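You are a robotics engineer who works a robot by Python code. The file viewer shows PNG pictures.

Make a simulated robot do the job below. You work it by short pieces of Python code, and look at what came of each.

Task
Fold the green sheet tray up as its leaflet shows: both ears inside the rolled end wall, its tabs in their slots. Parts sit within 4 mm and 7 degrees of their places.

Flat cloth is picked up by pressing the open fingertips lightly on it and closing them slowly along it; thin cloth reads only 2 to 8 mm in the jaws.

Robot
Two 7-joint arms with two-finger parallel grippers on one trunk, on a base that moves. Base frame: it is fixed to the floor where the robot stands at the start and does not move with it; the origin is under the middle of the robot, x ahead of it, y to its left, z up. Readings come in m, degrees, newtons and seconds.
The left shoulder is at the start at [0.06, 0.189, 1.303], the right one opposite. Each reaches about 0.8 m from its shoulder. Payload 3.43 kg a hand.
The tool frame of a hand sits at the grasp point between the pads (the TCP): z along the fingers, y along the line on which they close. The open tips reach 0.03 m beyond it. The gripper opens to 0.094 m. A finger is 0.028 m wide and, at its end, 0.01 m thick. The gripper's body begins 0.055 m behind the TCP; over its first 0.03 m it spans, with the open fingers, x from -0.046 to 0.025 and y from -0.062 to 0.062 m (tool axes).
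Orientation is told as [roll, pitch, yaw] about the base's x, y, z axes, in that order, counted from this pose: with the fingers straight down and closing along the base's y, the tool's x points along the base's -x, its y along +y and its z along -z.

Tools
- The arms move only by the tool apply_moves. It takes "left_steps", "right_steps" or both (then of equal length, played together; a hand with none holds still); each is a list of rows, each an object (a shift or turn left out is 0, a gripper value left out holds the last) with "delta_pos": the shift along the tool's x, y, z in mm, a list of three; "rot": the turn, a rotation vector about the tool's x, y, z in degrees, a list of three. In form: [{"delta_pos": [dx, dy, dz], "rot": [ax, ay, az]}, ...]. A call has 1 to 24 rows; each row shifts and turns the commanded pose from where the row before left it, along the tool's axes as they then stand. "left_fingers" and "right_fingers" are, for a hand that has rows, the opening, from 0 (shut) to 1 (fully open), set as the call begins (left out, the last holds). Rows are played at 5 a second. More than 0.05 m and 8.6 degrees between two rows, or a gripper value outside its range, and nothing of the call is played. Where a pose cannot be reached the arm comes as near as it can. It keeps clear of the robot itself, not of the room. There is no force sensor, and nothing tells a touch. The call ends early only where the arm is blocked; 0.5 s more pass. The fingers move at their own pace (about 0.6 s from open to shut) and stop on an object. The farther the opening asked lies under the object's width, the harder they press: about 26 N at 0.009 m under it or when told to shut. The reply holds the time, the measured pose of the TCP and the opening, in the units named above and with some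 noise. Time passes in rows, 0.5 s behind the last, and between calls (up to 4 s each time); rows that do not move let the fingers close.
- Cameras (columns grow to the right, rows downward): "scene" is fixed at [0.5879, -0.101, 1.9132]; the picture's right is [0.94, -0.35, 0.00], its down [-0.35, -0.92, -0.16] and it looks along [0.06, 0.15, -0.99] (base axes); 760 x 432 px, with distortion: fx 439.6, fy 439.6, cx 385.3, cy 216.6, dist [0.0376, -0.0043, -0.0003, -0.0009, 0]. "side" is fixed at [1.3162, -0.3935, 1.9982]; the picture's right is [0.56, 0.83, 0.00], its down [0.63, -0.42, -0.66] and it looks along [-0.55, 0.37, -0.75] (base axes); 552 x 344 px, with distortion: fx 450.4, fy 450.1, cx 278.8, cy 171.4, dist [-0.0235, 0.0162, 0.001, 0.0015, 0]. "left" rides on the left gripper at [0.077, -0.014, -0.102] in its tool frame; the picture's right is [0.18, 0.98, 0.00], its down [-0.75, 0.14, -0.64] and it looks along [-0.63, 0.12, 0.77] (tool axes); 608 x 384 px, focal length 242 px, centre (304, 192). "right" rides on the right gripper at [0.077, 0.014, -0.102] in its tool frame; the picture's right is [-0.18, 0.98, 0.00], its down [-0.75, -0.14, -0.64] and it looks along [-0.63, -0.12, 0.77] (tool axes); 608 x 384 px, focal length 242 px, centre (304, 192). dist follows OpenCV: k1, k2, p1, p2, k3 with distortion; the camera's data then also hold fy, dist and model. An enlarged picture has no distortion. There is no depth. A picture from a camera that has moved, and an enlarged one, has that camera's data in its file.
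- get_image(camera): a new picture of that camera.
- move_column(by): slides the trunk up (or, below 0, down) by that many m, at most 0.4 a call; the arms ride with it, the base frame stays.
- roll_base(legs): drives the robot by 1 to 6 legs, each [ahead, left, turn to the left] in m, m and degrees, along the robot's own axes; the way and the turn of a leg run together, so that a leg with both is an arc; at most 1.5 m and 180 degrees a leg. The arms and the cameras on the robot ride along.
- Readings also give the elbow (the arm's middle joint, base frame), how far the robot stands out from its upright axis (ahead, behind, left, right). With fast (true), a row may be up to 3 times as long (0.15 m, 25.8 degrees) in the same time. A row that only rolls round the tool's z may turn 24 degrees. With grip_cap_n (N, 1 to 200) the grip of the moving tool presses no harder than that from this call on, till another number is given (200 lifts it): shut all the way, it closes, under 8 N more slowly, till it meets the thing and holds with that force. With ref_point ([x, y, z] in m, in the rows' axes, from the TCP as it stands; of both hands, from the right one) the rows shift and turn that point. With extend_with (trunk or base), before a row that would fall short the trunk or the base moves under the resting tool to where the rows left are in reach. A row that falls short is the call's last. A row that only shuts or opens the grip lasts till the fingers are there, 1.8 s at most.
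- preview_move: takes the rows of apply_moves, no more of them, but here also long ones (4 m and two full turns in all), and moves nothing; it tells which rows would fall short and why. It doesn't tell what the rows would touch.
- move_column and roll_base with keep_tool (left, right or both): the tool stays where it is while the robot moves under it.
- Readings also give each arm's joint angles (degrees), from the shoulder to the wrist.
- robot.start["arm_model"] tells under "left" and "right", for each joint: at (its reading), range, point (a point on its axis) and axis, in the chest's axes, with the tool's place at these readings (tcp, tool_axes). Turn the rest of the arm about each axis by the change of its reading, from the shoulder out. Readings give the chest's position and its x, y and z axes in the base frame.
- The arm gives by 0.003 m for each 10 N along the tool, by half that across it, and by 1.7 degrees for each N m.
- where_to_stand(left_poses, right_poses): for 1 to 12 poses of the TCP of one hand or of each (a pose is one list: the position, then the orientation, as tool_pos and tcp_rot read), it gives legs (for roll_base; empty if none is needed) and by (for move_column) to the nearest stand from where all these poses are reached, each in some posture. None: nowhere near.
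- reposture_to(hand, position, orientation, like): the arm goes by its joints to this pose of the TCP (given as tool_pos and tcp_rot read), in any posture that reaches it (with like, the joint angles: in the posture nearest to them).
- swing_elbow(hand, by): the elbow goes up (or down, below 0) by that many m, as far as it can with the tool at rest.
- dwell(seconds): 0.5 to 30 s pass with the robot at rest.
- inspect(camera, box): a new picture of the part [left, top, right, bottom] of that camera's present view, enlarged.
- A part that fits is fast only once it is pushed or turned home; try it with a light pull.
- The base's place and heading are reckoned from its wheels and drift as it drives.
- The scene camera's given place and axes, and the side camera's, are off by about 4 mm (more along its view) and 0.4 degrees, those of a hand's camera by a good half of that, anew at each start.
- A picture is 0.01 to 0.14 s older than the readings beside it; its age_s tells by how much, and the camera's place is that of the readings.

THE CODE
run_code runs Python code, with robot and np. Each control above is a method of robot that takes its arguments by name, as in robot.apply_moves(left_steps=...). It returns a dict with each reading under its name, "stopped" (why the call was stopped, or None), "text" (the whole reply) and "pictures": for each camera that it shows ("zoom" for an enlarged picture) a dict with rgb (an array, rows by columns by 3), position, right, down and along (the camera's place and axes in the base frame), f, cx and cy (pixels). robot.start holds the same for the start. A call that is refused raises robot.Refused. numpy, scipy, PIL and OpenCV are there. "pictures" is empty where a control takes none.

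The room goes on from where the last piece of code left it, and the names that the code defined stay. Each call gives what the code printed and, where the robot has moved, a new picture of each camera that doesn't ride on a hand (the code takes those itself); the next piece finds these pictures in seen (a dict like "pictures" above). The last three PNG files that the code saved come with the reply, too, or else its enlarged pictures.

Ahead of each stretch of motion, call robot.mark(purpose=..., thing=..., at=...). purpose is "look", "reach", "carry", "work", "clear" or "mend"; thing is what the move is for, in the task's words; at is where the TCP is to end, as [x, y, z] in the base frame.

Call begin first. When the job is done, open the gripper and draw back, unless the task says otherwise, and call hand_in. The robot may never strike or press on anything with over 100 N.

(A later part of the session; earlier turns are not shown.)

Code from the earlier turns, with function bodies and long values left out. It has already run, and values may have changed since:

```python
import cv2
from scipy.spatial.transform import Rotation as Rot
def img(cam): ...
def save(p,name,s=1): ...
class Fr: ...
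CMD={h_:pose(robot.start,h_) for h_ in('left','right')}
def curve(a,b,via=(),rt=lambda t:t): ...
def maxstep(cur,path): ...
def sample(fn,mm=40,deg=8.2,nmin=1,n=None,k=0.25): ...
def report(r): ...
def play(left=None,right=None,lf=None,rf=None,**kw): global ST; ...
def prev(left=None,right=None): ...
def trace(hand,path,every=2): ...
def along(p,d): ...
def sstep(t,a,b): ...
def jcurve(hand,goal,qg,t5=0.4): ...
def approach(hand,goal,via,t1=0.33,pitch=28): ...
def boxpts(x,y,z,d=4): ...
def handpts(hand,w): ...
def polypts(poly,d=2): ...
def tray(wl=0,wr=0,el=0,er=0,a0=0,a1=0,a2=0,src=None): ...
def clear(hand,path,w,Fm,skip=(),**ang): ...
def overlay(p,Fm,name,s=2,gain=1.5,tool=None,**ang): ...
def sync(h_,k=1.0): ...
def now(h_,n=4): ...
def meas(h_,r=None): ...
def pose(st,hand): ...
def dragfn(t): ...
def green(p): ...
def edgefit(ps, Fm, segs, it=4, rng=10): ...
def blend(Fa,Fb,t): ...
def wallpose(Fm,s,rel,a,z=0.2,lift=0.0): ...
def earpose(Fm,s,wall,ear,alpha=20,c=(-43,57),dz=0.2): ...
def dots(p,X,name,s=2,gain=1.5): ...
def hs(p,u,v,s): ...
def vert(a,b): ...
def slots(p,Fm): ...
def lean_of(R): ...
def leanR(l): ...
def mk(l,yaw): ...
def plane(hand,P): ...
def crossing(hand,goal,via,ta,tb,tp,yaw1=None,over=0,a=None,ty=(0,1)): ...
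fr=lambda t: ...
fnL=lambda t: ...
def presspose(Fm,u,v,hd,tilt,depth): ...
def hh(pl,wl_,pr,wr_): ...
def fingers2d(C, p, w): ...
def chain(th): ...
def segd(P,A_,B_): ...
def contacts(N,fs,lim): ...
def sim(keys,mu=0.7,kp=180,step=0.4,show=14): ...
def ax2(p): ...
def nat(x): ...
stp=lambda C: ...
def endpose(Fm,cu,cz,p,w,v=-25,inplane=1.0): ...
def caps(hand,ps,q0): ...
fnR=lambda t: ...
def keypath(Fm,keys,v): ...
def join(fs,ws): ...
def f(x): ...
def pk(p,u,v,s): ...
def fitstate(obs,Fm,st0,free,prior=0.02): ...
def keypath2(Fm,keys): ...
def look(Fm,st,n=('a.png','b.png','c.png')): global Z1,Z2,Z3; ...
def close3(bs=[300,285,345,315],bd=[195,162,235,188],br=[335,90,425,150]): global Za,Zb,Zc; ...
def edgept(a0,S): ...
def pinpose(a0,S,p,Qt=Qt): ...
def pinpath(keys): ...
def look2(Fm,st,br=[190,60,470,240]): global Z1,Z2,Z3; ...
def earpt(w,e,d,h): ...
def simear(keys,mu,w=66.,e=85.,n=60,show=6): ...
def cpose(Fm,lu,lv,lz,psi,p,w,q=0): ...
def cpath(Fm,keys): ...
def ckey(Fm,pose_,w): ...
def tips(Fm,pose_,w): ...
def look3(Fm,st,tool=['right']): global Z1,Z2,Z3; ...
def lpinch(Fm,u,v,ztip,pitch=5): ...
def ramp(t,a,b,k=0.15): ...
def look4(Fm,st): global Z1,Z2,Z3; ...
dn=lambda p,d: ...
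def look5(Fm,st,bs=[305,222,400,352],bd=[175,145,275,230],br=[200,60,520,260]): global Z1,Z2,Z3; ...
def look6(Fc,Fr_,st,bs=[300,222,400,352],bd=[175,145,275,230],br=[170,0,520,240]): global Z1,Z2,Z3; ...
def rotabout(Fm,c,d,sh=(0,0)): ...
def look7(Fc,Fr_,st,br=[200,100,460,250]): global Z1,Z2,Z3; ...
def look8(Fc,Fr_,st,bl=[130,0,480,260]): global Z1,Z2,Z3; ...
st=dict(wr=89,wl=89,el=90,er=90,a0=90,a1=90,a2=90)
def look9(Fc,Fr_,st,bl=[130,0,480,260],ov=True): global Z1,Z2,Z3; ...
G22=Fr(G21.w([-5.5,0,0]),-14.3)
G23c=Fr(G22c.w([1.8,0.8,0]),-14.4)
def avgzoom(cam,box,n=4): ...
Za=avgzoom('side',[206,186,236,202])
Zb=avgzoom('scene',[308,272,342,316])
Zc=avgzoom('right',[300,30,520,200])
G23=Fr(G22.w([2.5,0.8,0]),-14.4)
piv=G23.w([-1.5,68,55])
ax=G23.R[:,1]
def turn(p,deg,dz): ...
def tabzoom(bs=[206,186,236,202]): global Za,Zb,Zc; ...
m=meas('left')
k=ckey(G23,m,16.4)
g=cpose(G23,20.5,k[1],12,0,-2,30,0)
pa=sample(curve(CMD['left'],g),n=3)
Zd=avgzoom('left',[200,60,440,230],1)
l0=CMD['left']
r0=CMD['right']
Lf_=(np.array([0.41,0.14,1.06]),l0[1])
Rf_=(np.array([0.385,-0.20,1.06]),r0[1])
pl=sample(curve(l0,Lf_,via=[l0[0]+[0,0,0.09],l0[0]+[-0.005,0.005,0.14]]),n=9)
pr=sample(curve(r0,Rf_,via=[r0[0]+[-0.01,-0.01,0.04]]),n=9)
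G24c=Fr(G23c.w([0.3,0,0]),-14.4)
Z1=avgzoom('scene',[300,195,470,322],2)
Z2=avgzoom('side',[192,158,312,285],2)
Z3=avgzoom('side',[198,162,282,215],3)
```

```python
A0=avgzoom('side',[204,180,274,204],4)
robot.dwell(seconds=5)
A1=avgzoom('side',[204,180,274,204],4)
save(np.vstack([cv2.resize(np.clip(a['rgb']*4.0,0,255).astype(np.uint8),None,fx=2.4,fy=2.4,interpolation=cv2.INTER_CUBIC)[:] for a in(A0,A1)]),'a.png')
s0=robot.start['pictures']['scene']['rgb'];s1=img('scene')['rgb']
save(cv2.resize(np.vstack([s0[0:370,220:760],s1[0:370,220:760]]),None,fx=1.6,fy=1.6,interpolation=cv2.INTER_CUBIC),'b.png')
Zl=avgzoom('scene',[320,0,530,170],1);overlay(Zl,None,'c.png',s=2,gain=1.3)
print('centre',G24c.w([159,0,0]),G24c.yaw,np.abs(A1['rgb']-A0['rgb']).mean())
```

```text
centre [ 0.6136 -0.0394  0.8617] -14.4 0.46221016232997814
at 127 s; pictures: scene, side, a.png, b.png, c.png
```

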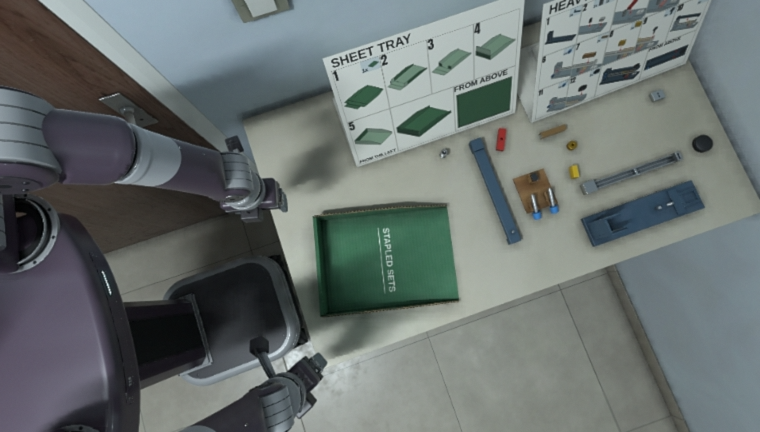

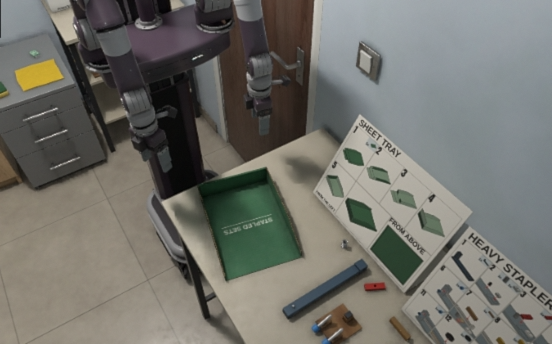

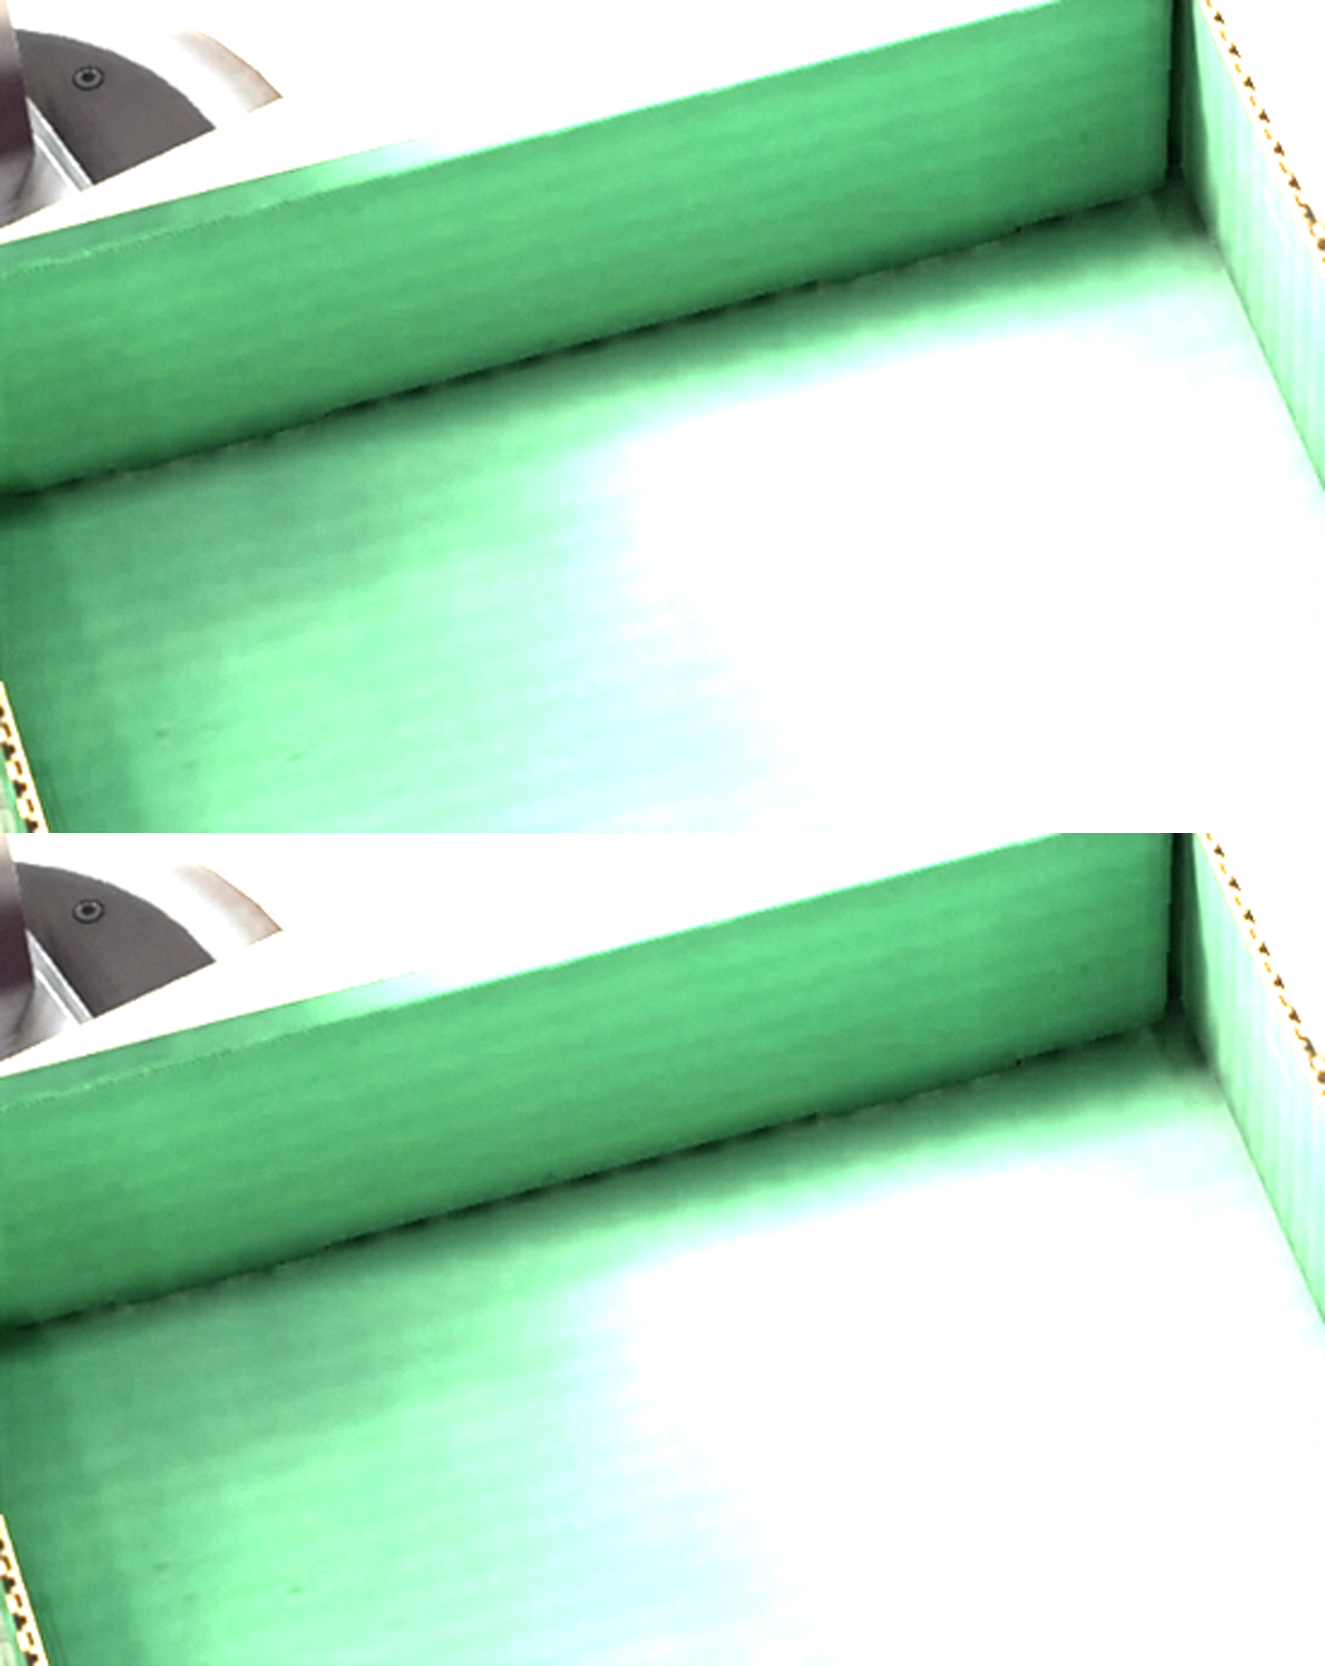

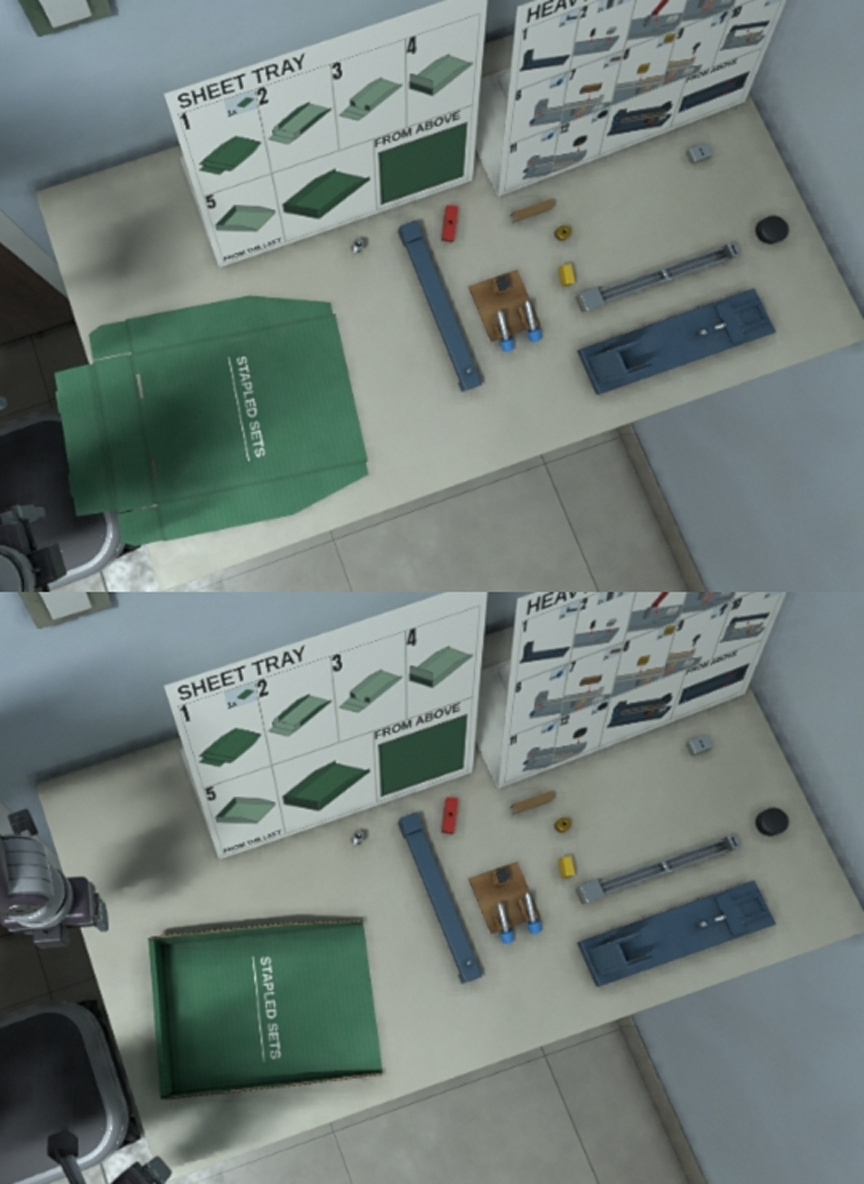

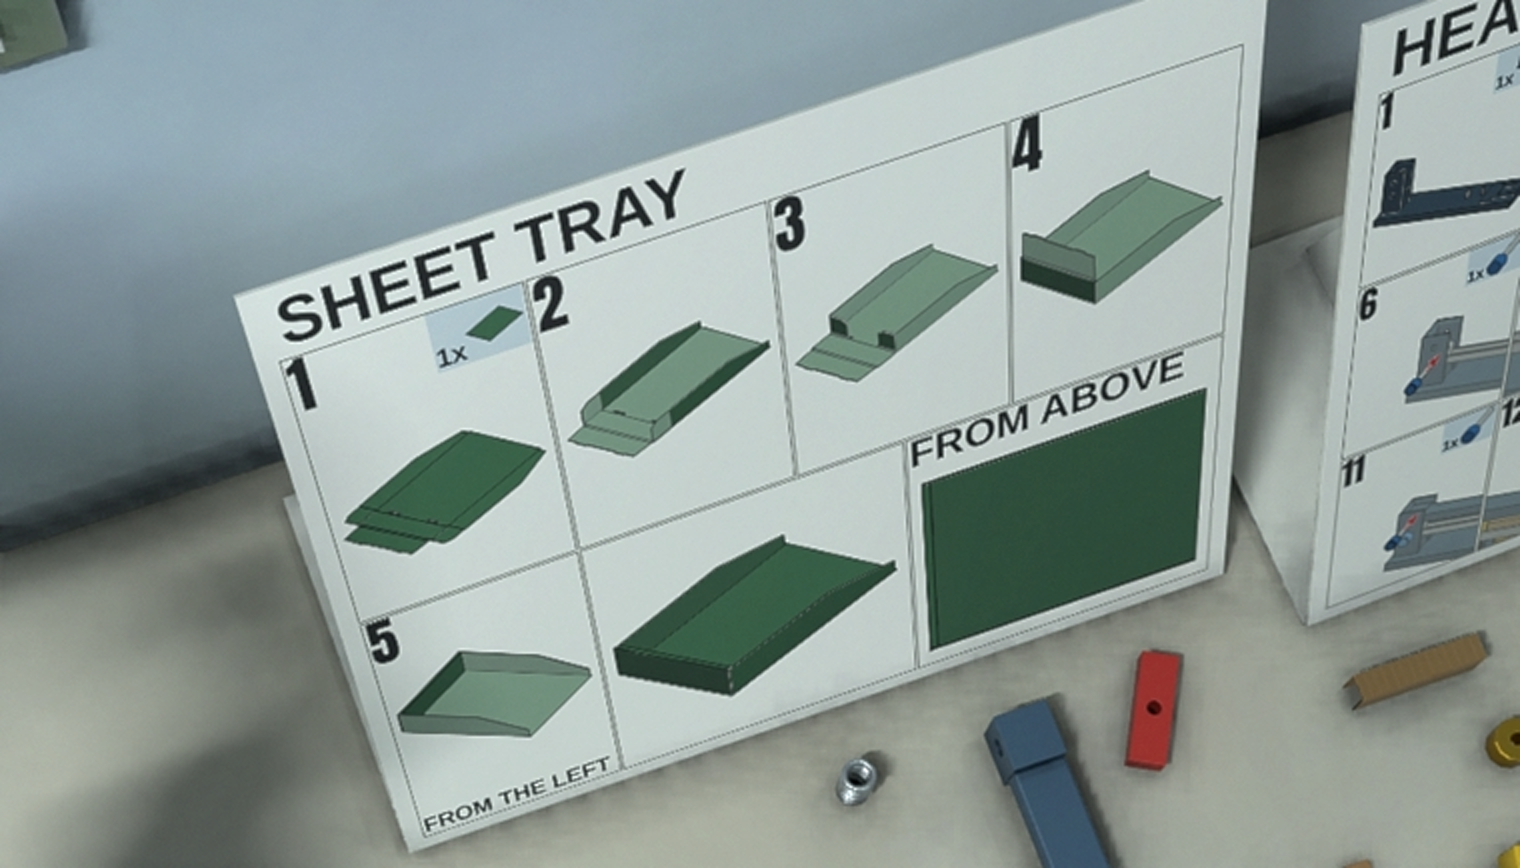

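Request:
hand_in()

```text
Handed in.
```

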